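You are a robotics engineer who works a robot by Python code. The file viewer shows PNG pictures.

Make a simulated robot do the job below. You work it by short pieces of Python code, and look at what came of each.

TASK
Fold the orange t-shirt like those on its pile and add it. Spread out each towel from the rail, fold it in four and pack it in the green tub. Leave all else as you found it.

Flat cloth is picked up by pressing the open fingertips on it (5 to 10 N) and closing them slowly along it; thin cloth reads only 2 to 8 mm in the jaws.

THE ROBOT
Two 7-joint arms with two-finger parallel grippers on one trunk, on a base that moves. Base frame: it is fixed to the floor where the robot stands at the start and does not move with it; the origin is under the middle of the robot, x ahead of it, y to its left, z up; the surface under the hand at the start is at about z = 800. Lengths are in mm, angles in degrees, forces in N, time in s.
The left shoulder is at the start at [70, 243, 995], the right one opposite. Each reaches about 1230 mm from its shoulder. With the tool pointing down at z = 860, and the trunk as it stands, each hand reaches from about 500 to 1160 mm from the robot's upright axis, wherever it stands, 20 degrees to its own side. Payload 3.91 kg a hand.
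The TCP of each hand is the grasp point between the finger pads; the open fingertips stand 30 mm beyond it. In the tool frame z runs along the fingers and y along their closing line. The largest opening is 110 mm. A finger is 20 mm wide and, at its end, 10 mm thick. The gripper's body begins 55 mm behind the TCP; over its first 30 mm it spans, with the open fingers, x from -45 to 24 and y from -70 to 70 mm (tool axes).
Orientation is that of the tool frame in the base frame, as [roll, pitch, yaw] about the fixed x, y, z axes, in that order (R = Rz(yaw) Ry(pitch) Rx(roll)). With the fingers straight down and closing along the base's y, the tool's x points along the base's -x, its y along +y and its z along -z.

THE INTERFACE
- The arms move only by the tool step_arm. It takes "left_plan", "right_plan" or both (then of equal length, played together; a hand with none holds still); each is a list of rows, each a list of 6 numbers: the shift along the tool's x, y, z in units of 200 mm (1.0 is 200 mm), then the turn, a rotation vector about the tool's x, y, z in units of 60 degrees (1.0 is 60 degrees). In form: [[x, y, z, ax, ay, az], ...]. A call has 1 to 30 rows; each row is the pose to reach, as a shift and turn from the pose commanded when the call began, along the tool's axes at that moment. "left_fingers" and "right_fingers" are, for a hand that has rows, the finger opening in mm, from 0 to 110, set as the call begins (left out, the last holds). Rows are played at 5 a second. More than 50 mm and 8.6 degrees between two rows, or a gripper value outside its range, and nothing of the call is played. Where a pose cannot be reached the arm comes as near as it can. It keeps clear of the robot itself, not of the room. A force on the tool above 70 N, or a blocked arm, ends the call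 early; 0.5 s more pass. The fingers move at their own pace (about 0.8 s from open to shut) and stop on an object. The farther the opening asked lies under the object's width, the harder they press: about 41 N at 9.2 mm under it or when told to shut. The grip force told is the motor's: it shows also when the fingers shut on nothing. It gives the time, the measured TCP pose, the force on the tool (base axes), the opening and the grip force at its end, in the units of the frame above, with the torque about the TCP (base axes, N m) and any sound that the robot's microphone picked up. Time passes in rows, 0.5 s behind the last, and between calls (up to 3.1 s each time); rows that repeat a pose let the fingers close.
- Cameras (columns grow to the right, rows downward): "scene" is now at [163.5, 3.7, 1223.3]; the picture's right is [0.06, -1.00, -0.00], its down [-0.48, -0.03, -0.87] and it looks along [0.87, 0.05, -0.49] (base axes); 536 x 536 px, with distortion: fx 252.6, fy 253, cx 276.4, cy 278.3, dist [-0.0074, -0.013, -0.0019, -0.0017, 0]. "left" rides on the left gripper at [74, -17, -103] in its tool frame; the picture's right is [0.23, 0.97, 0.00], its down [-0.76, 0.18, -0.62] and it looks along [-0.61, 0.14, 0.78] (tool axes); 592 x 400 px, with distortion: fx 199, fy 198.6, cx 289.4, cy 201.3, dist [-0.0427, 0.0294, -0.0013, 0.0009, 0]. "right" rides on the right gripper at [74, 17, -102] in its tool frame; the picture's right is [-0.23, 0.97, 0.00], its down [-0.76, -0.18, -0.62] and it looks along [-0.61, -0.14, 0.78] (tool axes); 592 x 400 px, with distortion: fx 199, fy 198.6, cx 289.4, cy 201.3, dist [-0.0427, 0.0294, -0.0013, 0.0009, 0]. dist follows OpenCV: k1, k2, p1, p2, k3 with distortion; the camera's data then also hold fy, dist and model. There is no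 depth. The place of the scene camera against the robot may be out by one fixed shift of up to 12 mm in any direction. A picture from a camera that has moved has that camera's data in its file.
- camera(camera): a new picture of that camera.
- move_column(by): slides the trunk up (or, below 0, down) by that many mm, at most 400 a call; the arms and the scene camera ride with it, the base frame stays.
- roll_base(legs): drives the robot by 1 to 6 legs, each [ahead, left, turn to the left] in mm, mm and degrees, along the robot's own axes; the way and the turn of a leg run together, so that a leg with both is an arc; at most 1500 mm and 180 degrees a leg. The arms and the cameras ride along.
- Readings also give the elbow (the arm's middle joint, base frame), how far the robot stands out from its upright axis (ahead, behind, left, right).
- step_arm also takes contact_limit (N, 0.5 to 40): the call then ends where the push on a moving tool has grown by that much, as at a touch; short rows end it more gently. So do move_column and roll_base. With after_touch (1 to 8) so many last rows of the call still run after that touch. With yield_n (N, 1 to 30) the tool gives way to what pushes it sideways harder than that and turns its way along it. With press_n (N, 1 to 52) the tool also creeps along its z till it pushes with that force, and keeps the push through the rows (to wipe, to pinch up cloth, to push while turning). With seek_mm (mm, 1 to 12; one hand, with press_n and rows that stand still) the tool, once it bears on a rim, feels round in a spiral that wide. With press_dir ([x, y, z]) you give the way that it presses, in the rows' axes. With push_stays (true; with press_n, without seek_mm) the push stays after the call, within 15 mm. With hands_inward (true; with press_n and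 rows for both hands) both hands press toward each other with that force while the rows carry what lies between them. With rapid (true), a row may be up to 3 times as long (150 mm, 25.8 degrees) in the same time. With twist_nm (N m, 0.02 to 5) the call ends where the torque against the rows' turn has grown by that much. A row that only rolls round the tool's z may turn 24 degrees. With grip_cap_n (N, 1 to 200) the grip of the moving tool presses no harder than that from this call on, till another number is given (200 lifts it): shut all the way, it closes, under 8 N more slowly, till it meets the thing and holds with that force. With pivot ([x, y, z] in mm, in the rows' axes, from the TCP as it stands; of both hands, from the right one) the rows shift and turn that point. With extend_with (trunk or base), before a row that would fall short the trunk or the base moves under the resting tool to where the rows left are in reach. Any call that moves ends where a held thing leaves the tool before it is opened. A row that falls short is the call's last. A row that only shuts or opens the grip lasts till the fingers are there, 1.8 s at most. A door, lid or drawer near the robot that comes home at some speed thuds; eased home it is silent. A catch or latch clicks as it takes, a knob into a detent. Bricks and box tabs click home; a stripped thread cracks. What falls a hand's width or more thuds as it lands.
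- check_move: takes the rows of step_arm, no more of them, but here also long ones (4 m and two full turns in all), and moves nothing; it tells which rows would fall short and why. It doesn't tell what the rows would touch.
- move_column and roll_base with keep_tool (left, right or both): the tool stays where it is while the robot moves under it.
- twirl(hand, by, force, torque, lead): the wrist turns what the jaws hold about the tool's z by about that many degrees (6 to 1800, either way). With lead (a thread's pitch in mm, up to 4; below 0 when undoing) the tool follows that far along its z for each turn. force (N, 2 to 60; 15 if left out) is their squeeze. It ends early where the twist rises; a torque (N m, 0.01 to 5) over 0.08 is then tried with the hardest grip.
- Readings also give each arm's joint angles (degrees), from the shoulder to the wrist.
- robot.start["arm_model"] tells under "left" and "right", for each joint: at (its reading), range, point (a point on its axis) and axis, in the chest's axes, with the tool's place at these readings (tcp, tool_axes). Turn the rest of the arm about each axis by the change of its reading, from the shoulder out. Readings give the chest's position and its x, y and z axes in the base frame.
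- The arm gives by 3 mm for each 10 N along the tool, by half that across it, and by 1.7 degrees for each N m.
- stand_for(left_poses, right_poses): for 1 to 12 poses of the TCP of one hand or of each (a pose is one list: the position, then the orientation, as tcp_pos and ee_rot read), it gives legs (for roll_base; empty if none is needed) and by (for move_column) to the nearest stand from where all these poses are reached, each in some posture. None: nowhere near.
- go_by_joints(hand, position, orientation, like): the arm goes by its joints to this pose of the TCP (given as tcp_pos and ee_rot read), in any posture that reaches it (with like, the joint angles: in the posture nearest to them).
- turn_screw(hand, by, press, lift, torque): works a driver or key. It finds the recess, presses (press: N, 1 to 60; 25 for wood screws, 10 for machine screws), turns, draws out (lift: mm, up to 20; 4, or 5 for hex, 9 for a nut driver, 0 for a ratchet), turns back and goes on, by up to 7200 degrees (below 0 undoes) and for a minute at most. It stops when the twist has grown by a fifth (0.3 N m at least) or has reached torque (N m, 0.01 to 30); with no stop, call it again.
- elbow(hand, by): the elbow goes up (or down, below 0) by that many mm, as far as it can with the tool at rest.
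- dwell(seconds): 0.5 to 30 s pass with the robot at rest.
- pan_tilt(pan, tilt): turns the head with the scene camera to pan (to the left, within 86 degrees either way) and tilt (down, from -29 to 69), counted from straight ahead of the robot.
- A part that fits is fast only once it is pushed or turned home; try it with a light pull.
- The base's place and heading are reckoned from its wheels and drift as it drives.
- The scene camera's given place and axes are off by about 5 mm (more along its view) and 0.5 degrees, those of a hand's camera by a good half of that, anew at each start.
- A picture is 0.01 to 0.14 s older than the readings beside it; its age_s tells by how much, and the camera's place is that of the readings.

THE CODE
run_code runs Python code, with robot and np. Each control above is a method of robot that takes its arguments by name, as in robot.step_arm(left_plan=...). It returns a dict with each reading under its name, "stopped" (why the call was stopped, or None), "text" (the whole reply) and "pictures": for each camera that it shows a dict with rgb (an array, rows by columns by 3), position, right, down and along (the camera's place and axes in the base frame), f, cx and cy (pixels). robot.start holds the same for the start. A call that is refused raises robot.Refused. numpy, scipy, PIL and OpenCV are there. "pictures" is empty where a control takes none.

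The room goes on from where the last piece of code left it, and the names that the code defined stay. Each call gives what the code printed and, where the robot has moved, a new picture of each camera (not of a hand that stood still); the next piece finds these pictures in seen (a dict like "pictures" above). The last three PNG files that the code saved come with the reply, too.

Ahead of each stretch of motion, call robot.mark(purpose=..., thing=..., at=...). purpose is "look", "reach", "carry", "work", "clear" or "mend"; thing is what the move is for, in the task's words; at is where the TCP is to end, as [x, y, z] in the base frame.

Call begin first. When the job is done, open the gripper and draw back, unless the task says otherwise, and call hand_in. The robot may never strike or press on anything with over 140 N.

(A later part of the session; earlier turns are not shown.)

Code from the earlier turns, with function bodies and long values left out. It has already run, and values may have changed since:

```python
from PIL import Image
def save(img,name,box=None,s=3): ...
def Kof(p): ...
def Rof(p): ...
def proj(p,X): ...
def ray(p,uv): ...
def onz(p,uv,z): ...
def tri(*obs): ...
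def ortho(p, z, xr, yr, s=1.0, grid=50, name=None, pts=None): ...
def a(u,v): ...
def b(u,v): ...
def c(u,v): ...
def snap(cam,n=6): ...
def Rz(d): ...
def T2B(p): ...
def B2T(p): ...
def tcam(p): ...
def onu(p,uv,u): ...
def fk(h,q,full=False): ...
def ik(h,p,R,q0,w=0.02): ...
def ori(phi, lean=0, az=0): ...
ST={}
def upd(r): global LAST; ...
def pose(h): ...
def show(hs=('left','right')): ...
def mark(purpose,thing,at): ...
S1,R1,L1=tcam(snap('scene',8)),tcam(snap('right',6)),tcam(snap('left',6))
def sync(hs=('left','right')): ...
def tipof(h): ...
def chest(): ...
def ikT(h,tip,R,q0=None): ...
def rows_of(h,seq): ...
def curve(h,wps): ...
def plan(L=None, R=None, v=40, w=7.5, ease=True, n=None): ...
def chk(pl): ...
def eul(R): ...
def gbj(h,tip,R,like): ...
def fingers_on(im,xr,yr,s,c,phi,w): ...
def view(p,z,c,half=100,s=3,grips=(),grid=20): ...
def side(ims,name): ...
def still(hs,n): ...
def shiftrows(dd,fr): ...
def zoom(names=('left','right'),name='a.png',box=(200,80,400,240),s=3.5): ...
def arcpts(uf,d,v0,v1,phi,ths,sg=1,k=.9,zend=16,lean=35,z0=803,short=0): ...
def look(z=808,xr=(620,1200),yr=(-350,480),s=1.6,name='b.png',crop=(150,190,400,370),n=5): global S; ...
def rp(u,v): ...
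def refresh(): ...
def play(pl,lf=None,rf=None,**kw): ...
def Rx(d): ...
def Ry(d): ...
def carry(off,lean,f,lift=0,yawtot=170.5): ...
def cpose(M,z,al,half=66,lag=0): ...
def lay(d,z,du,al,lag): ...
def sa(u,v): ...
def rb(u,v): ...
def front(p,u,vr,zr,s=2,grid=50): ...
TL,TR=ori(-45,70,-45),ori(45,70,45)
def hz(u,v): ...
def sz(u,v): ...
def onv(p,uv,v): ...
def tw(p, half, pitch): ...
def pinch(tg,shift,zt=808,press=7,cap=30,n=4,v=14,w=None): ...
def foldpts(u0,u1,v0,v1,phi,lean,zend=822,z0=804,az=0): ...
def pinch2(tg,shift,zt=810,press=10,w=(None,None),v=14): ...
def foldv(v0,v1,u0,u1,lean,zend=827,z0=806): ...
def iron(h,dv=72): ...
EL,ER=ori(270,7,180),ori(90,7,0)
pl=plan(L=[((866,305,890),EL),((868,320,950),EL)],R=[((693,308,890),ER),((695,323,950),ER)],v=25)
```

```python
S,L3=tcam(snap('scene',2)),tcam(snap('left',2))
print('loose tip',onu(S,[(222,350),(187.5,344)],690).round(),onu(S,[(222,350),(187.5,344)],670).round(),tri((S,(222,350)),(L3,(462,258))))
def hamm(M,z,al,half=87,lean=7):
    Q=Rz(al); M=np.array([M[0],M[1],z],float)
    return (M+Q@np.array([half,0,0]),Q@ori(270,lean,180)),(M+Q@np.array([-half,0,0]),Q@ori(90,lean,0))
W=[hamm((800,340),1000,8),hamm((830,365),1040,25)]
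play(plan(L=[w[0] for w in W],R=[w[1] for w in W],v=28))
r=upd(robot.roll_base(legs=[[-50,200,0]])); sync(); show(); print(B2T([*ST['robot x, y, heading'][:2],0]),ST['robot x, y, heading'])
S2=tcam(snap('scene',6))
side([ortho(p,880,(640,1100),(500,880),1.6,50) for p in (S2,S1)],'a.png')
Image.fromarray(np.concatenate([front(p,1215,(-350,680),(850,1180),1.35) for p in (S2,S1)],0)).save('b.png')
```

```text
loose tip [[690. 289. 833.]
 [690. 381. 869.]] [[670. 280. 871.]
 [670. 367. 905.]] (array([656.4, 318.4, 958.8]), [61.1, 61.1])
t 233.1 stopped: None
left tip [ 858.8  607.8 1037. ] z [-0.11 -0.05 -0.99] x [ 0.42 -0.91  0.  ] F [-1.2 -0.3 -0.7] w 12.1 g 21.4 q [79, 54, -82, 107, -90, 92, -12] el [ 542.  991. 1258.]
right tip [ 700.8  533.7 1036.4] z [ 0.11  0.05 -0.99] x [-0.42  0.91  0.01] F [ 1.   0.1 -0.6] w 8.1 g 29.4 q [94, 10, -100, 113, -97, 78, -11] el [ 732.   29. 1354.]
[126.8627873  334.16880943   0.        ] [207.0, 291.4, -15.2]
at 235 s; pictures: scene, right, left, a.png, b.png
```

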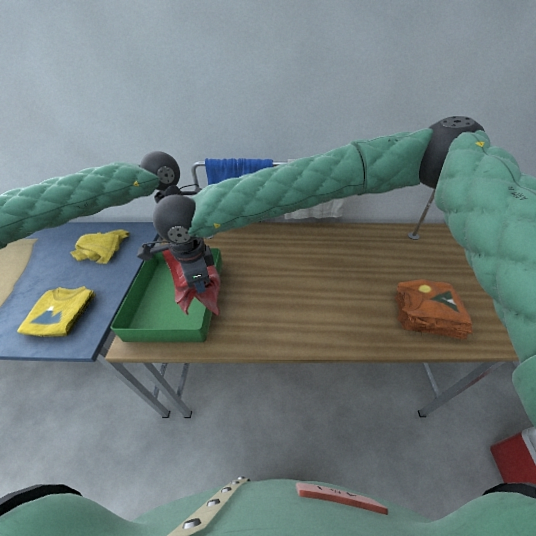

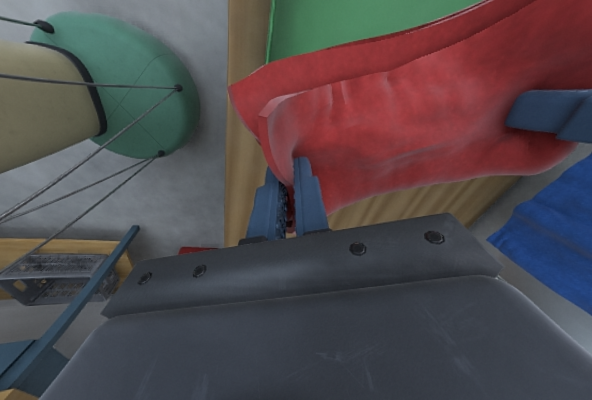

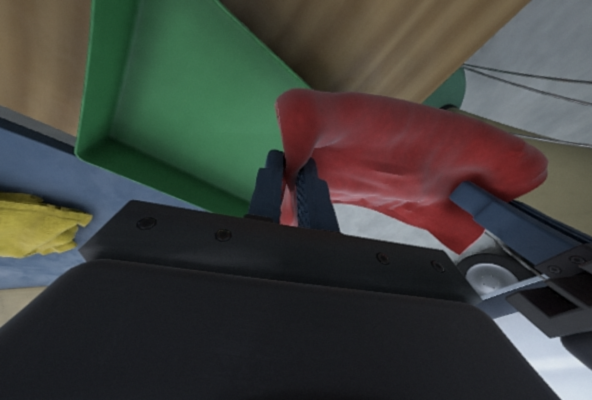

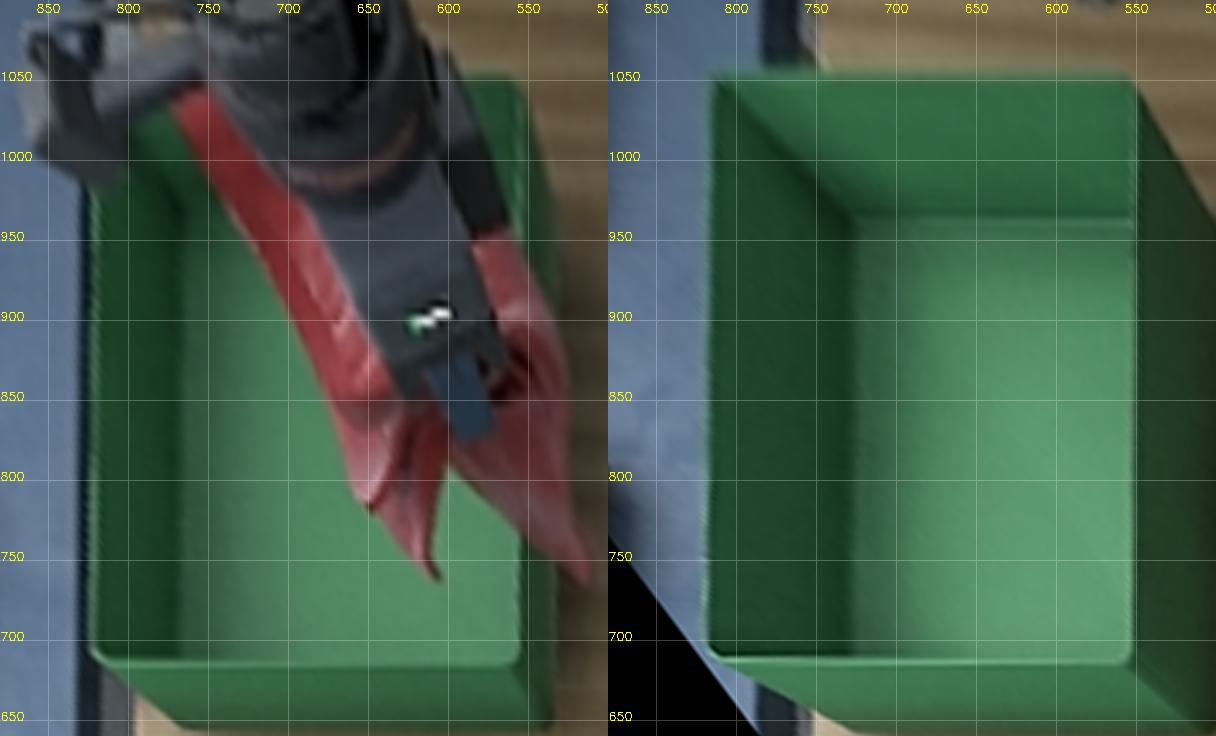

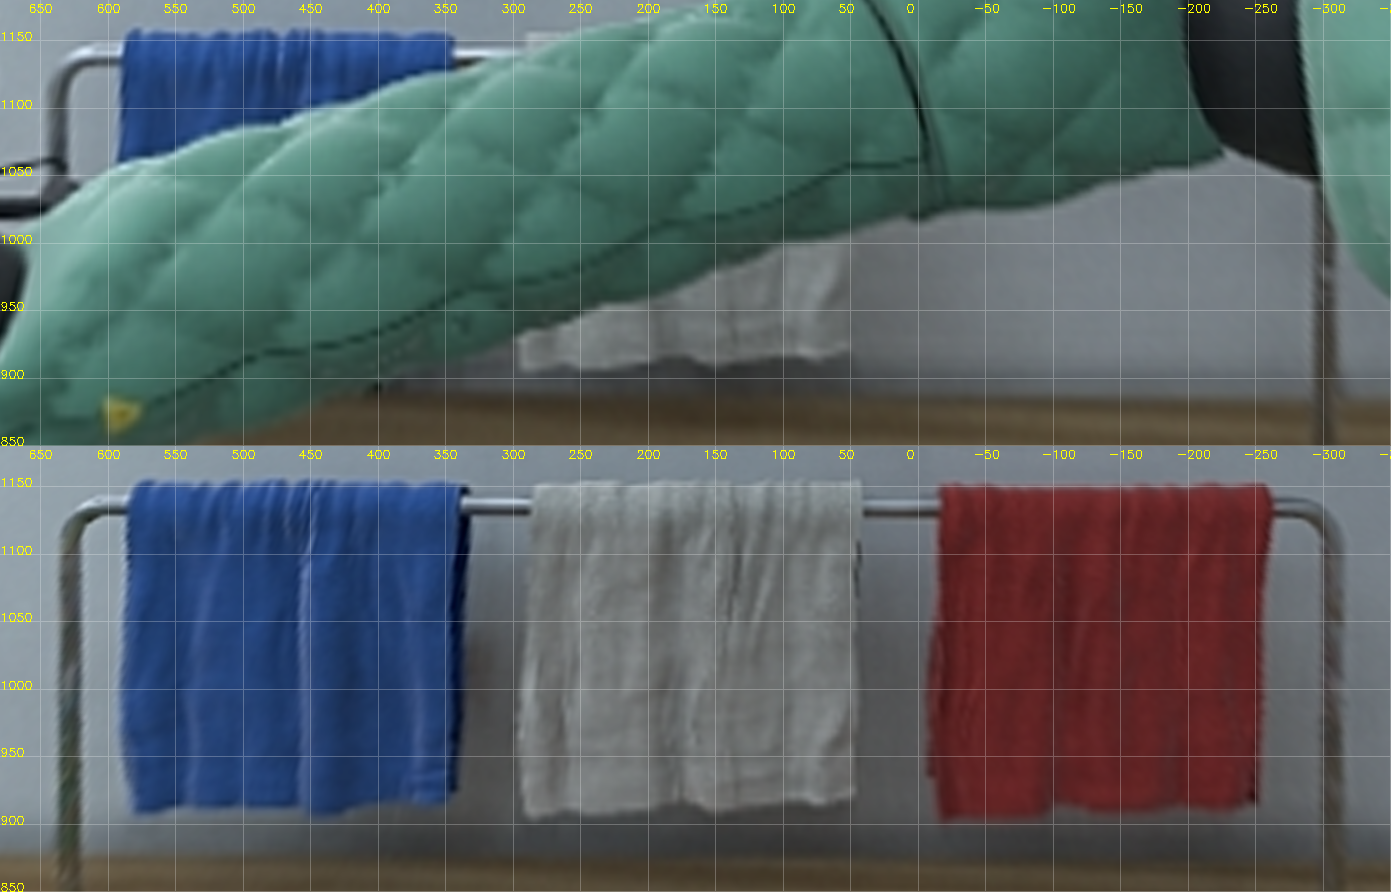

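```python
W=[hamm((785,635),1030,55),hamm((788,688),990,88,lean=4),hamm((788,690),945,90,lean=3)]
W2=[hamm((850,690),905,90,lean=3),hamm((905,690),872,90,lean=3),hamm((945,690),837,90,lean=3),hamm((968,690),814,90,lean=3)]
print(robot.check_move(left_plan=rows_of('left',[w[0] for w in W+W2]),right_plan=rows_of('right',[w[1] for w in W+W2]))['text'])
pl=plan(L=[w[0] for w in W],R=[w[1] for w in W],v=28)
play(pl); show()
S=tcam(snap('scene',4)); save(S['rgb'],'a.png',(100,230,250,360),8)
```

```text
every row is in reach
t 238.2 stopped: None
left tip [788.3 776.8 945. ] z [-0.   -0.06 -1.  ] x [ 1. -0. -0.] F [-0.1 -2.6 -0.6] w 10.4 g 21.2 q [70, 73, -83, 114, -98, 79, 41] el [ 385. 1082. 1256.]
right tip [788.6 601.6 944.9] z [ 0.    0.06 -1.  ] x [-1.  0. -0.] F [-0.1  1.8 -0.9] w 8.0 g 29.3 q [88, 3, -104, 92, -93, 73, -90] el [ 736.  100. 1294.]
at 238 s; pictures: scene, right, left, a.png
```

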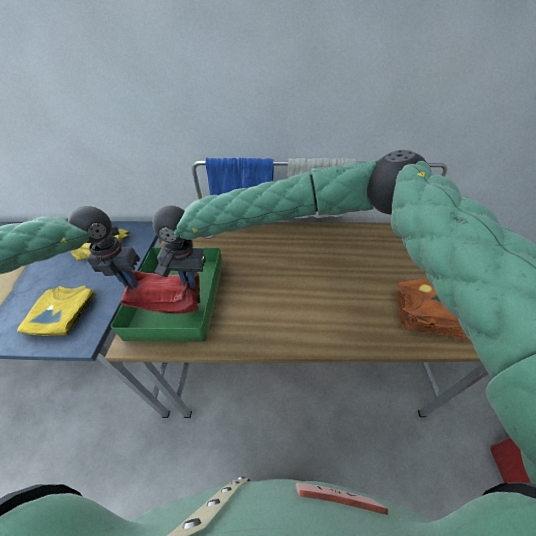

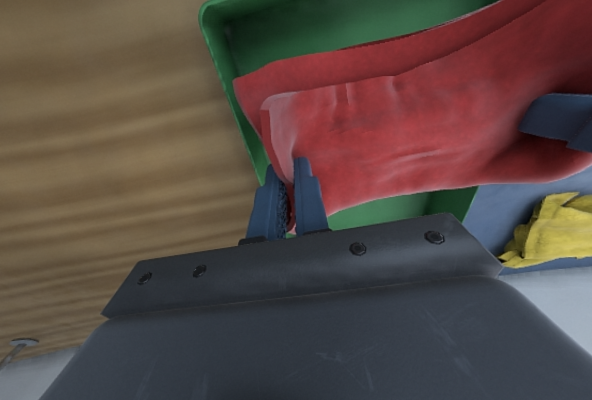

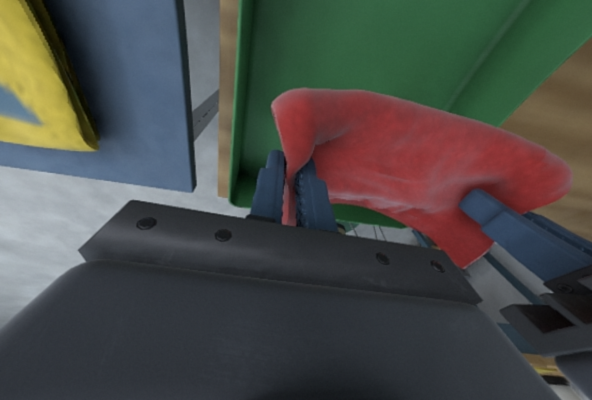

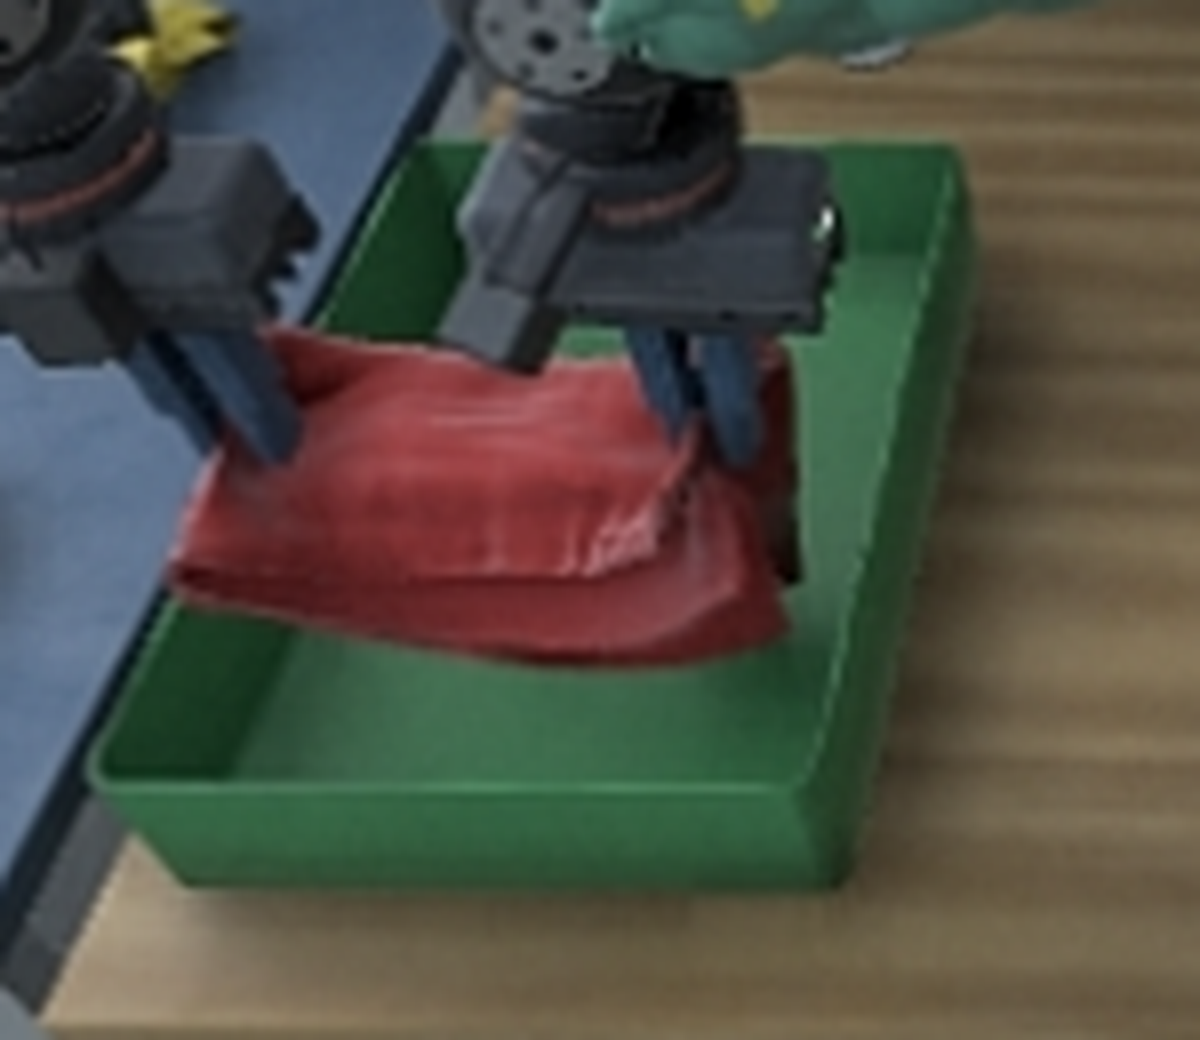

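```python
W2=[hamm((850,690),905,90,84,3),hamm((905,690),872,90,84,3),hamm((945,690),837,90,85,3),hamm((966,690),816,90,86,3)]
pl=plan(L=[w[0] for w in W2],R=[w[1] for w in W2],v=22)
play(pl); show()
S=tcam(snap('scene',4)); save(S['rgb'],'a.png',(110,210,250,350),8)
zoom(name='b.png',box=(130,0,592,290),s=1.55)
```

```text
t 241.2 stopped: None
left tip [965.9 776.  817.3] z [ 0.   -0.06 -1.  ] x [1. 0. 0.] F [-0.7 -0.4  3.2] w 10.1 g 23.4 q [67, 54, -85, 83, -100, 73, 29] el [ 521.  991. 1187.]
right tip [966.4 602.8 817.4] z [ 0.    0.06 -1.  ] x [-1.  0. -0.] F [-1.3  0.7  3.3] w 8.0 g 29.3 q [78, -5, -105, 58, -92, 69, -116] el [ 717.  173. 1203.]
at 241 s; pictures: scene, right, left, a.png, b.png
```

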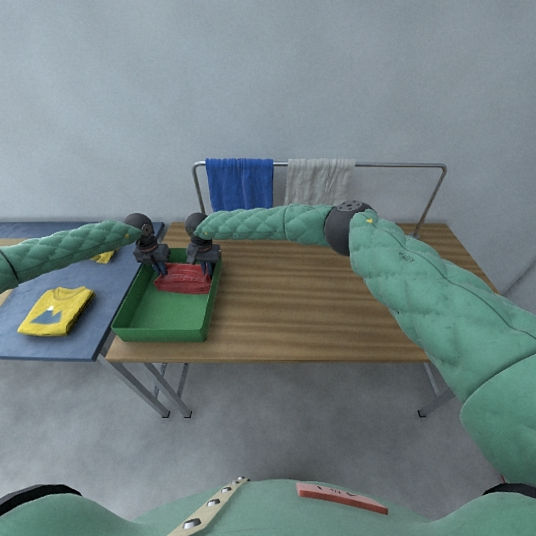

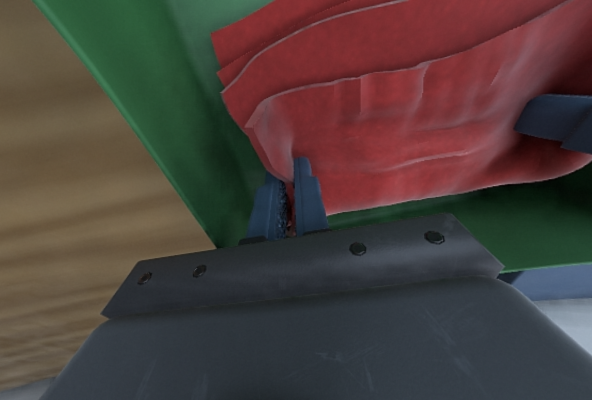

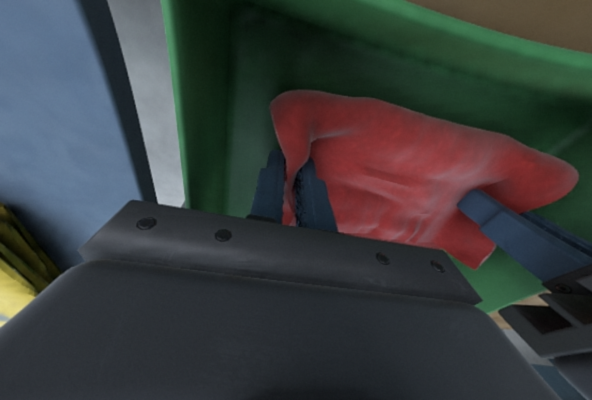

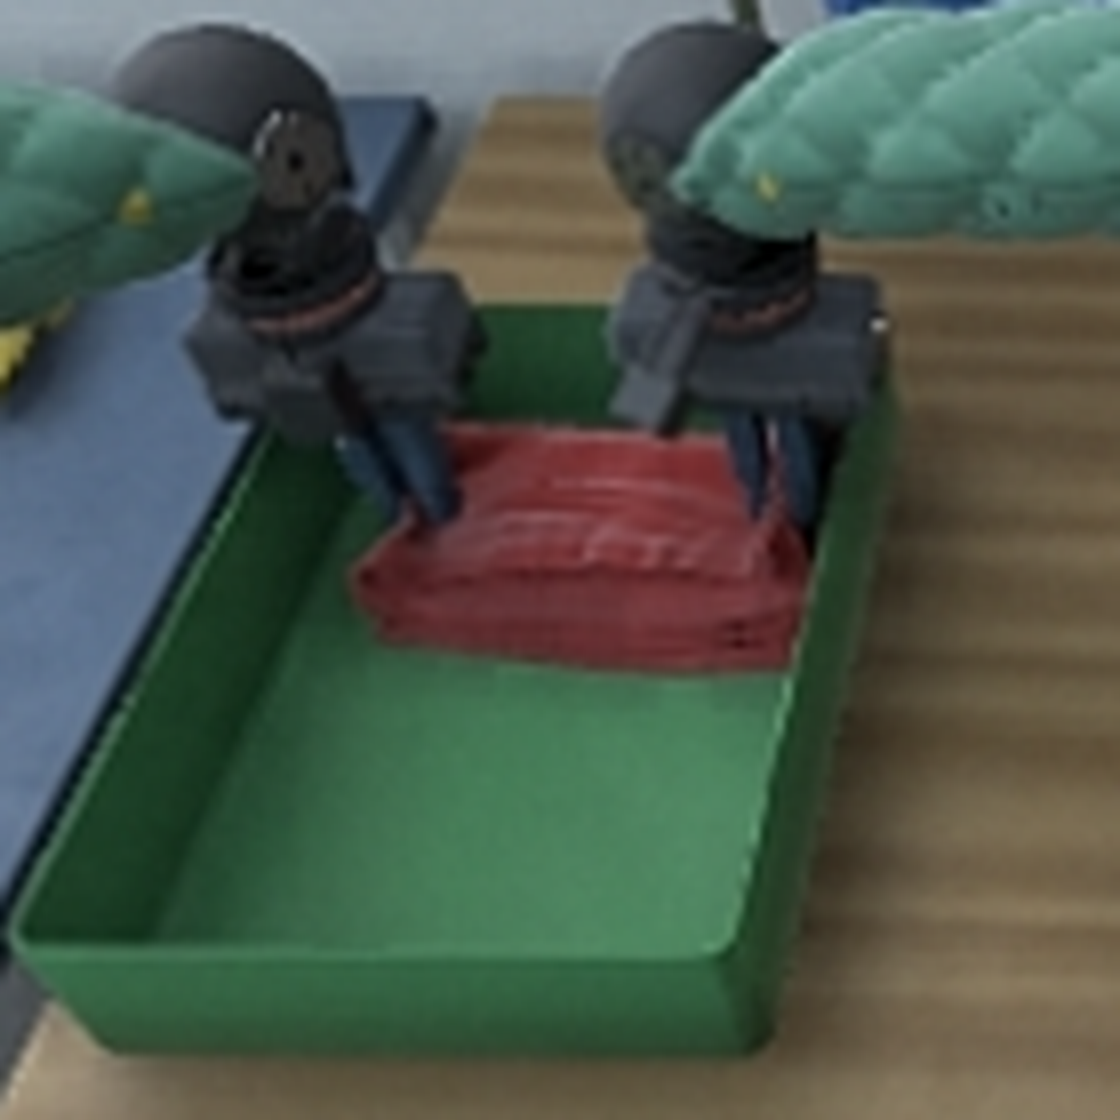

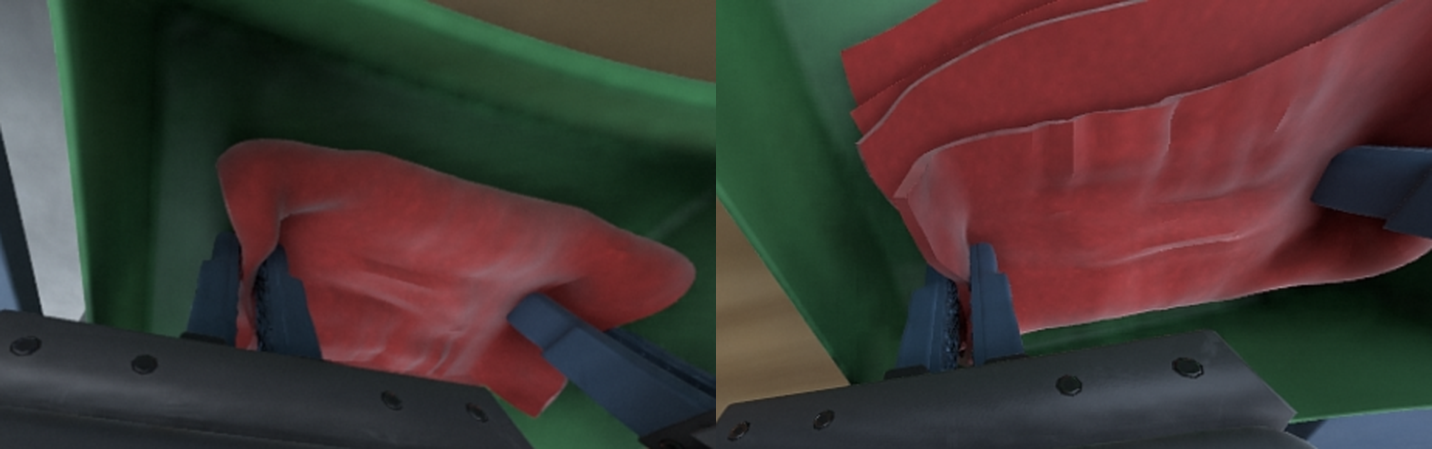

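```python
L3,R3=tcam(snap('left',2)),tcam(snap('right',2))
side([view(R3,810,(940,660),110,3.1),view(L3,812,(960,720),110,3.1)],'a.png'); ortho(S,812,(820,1080),(520,850),3,20,'b.png');
```

```text
at 241 s; pictures: a.png, b.png
```

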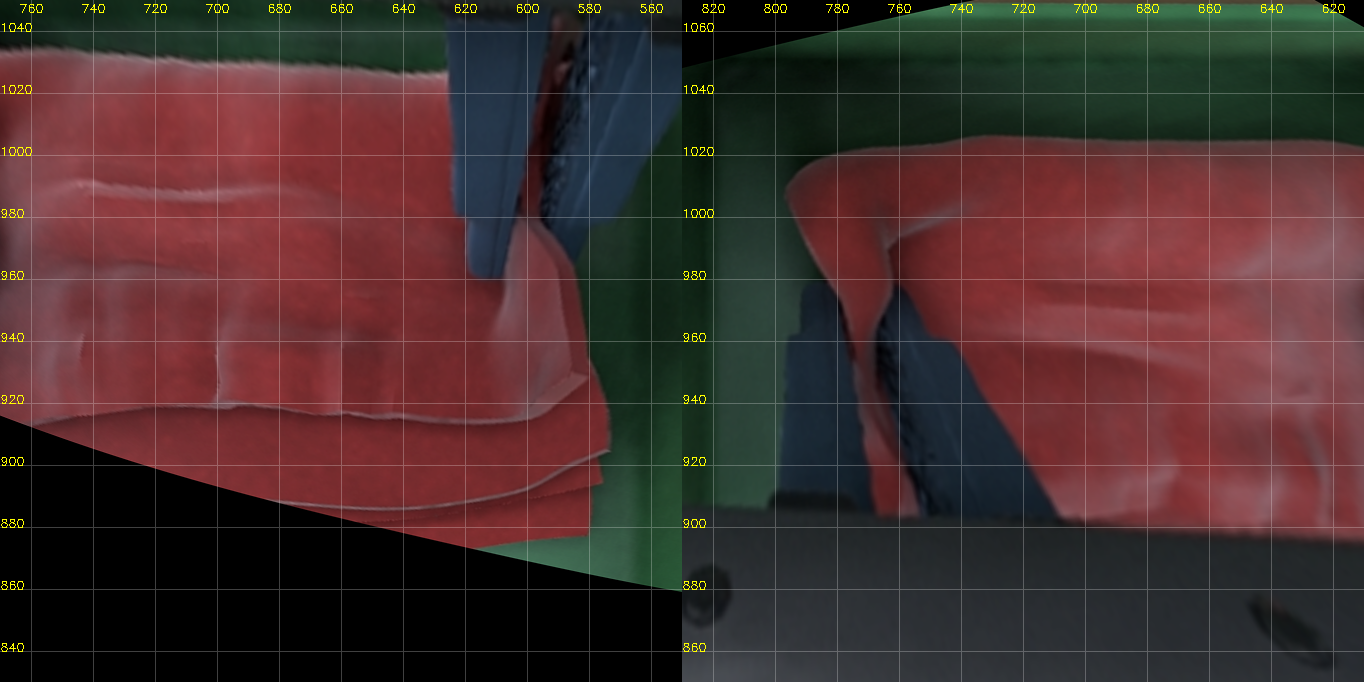

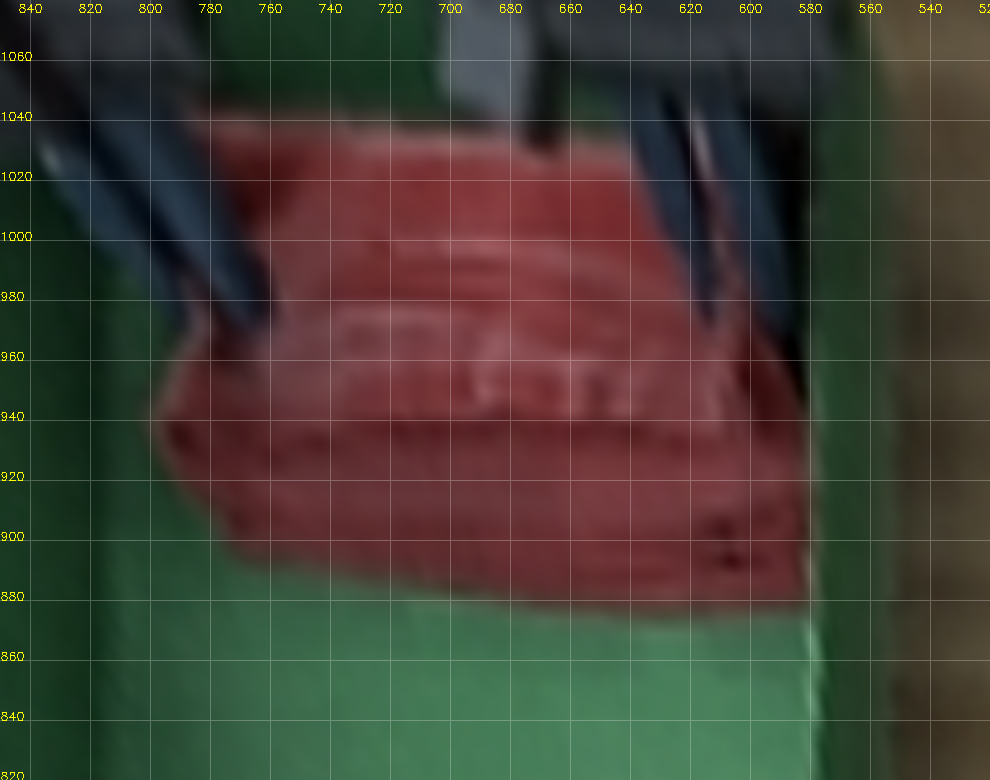

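```python
(pL,AL),(pR,AR)=tipof('left'),tipof('right')
pl=plan(L=[(pL+[-3,2,9],AL),(pL+[-10,3,9],AL),(pL+[-11,3,3],AL)],R=[(pR+[-5,3,9],AR),(pR+[-18,4,9],AR),(pR+[-20,4,3],AR)],v=7,ease=False)
play(pl); show()
R3=tcam(snap('right',2)); im1=view(R3,810,(940,660),110,3.1)
mark('clear','red towel',(950,790,960))
(pL,AL),(pR,AR)=tipof('left'),tipof('right')
pl=plan(L=[(pL+[0,6,1],AL),(pL+[0,14,3],AL),(pL+[0,14,45],AL),((960,740,985),ori(345))],R=[(pR+[0,-6,1],AR),(pR+[0,-16,3],AR),(pR+[0,-16,45],AR),((950,540,985),ori(160))],v=[4,6,22,35])
for h in pl: pl[h]=[tipof(h)]+pl[h]
play(pl,lf=26,rf=24); show()
S=tcam(snap('scene',4)); save(S['rgb'],'a.png',(110,210,250,350),8)
R3=tcam(snap('right',2)); side([im1,view(R3,815,(940,690),140,682/280)],'b.png')
```

```text
t 242.5 stopped: None
left tip [955.3 778.7 819.5] z [ 0.   -0.05 -1.  ] x [1. 0. 0.] F [-0.1 -0.3  1.2] w 10.1 g 23.2 q [67, 56, -85, 85, -100, 73, 30] el [ 513.  999. 1190.]
right tip [946.9 606.9 819.3] z [ 0.    0.06 -1.  ] x [-1.  0. -0.] F [0.5 0.  2.3] w 8.0 g 29.3 q [79, -4, -106, 61, -92, 68, -113] el [ 719.  166. 1206.]
t 246.4 stopped: None
left tip [960.3 738.6 986.2] z [ 0.  0. -1.] x [ 0.97 -0.26 -0.  ] F [-0.1  0.1 -0.2] w 26.1 g 0.1 q [77, 56, -83, 93, -98, 86, 22] el [ 526. 1003. 1251.]
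right tip [950.4 538.  984.8] z [-0. -0. -1.] x [-0.94  0.34  0.  ] F [-0.3 -0.4 -0.3] w 24.0 g 0.1 q [90, 4, -102, 75, -88, 78, -90] el [ 737.   84. 1311.]
at 246 s; pictures: scene, right, left, a.png, b.png
```

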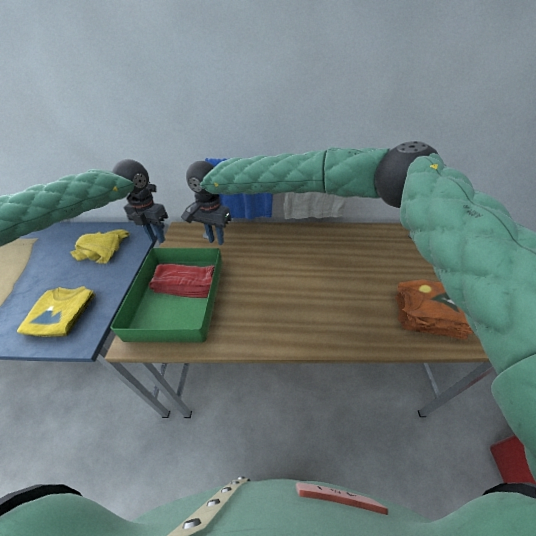

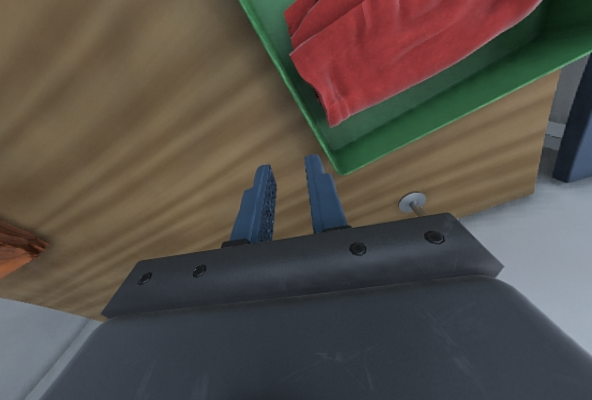

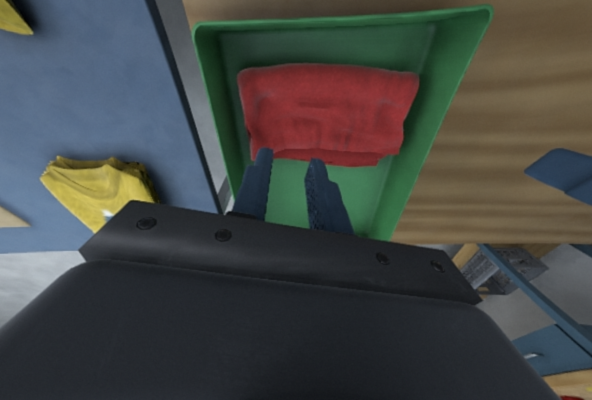

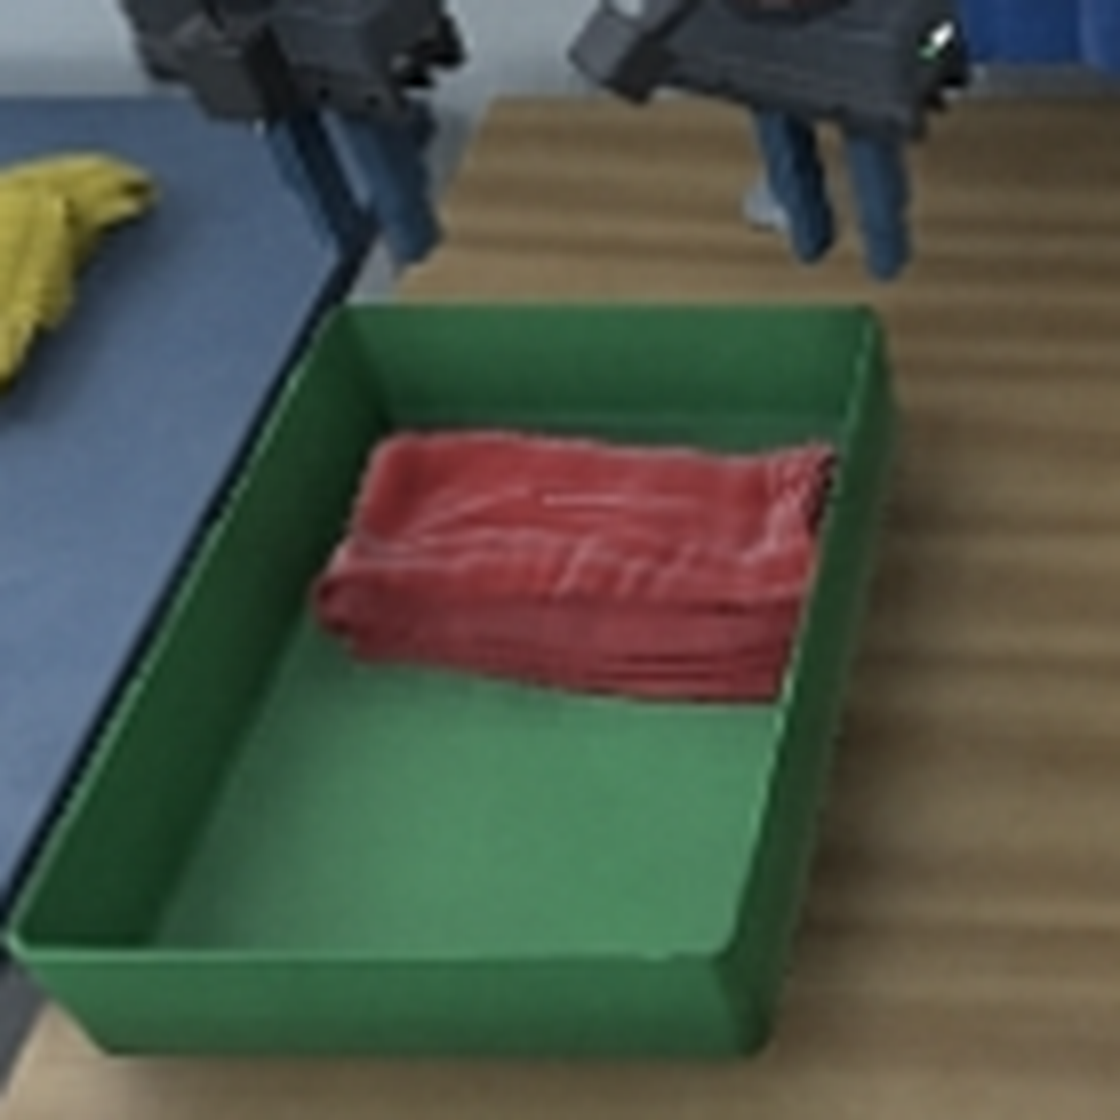

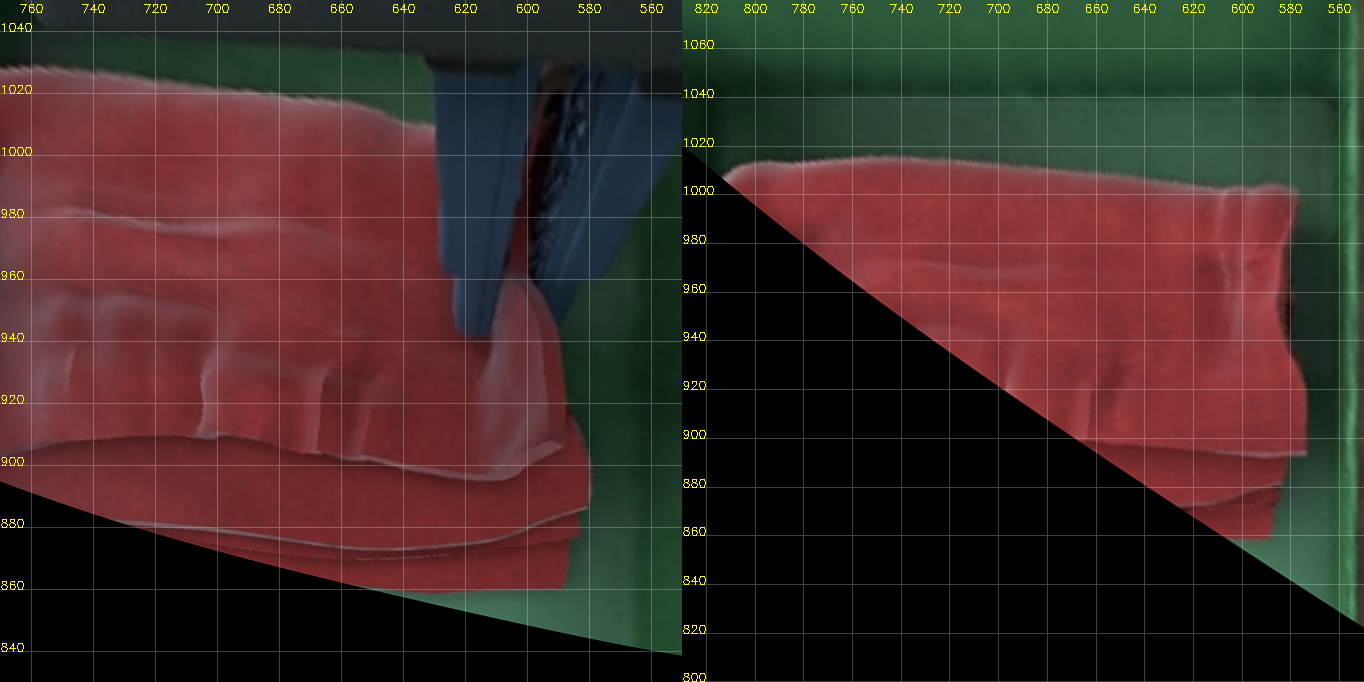

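```python
mark('reach','blue towel',(1195,585,935))
pl=plan(L=[((1060,680,985),ori(-30,35,-40)),((1165,622,948),TL)],R=[((1030,370,985),ori(100,30,70)),((1168,318,952),TR)],v=40,w=8)
r=chk(pl)
def railpics():
    global L3,R3,S
    L3,R3,S=tcam(snap('left',4)),tcam(snap('right',4)),tcam(snap('scene',6))
    g=lambda im:255*(im/255.)**.75
    save(g(L3['rgb']),'a.png',(120,0,460,240),4); save(g(R3['rgb']),'b.png',(120,0,460,240),4); save(S['rgb'],'c.png',(180,140,380,250),6)
if 'every row' in r['text']:
    play(pl,lf=40,rf=40); show(); railpics()
```

```text
rows 18 every row is in reach
t 250.5 stopped: None
left tip [1164.6  620.6  949.1] z [ 0.66 -0.67 -0.34] x [ 0.24 -0.24  0.94] F [ 0.   0.3 -0.5] w 40.1 g 0.1 q [50, 43, -54, 74, -68, 28, -56] el [ 533.  922. 1071.]
right tip [1167.8  316.2  951.5] z [ 0.66  0.67 -0.34] x [0.24 0.24 0.94] F [-0.5 -0.6 -0.1] w 40.0 g 0.1 q [66, 30, -82, 76, -104, 10, -5] el [ 637. -153. 1127.]
at 250 s; pictures: scene, right, left, a.png, b.png, c.png
```

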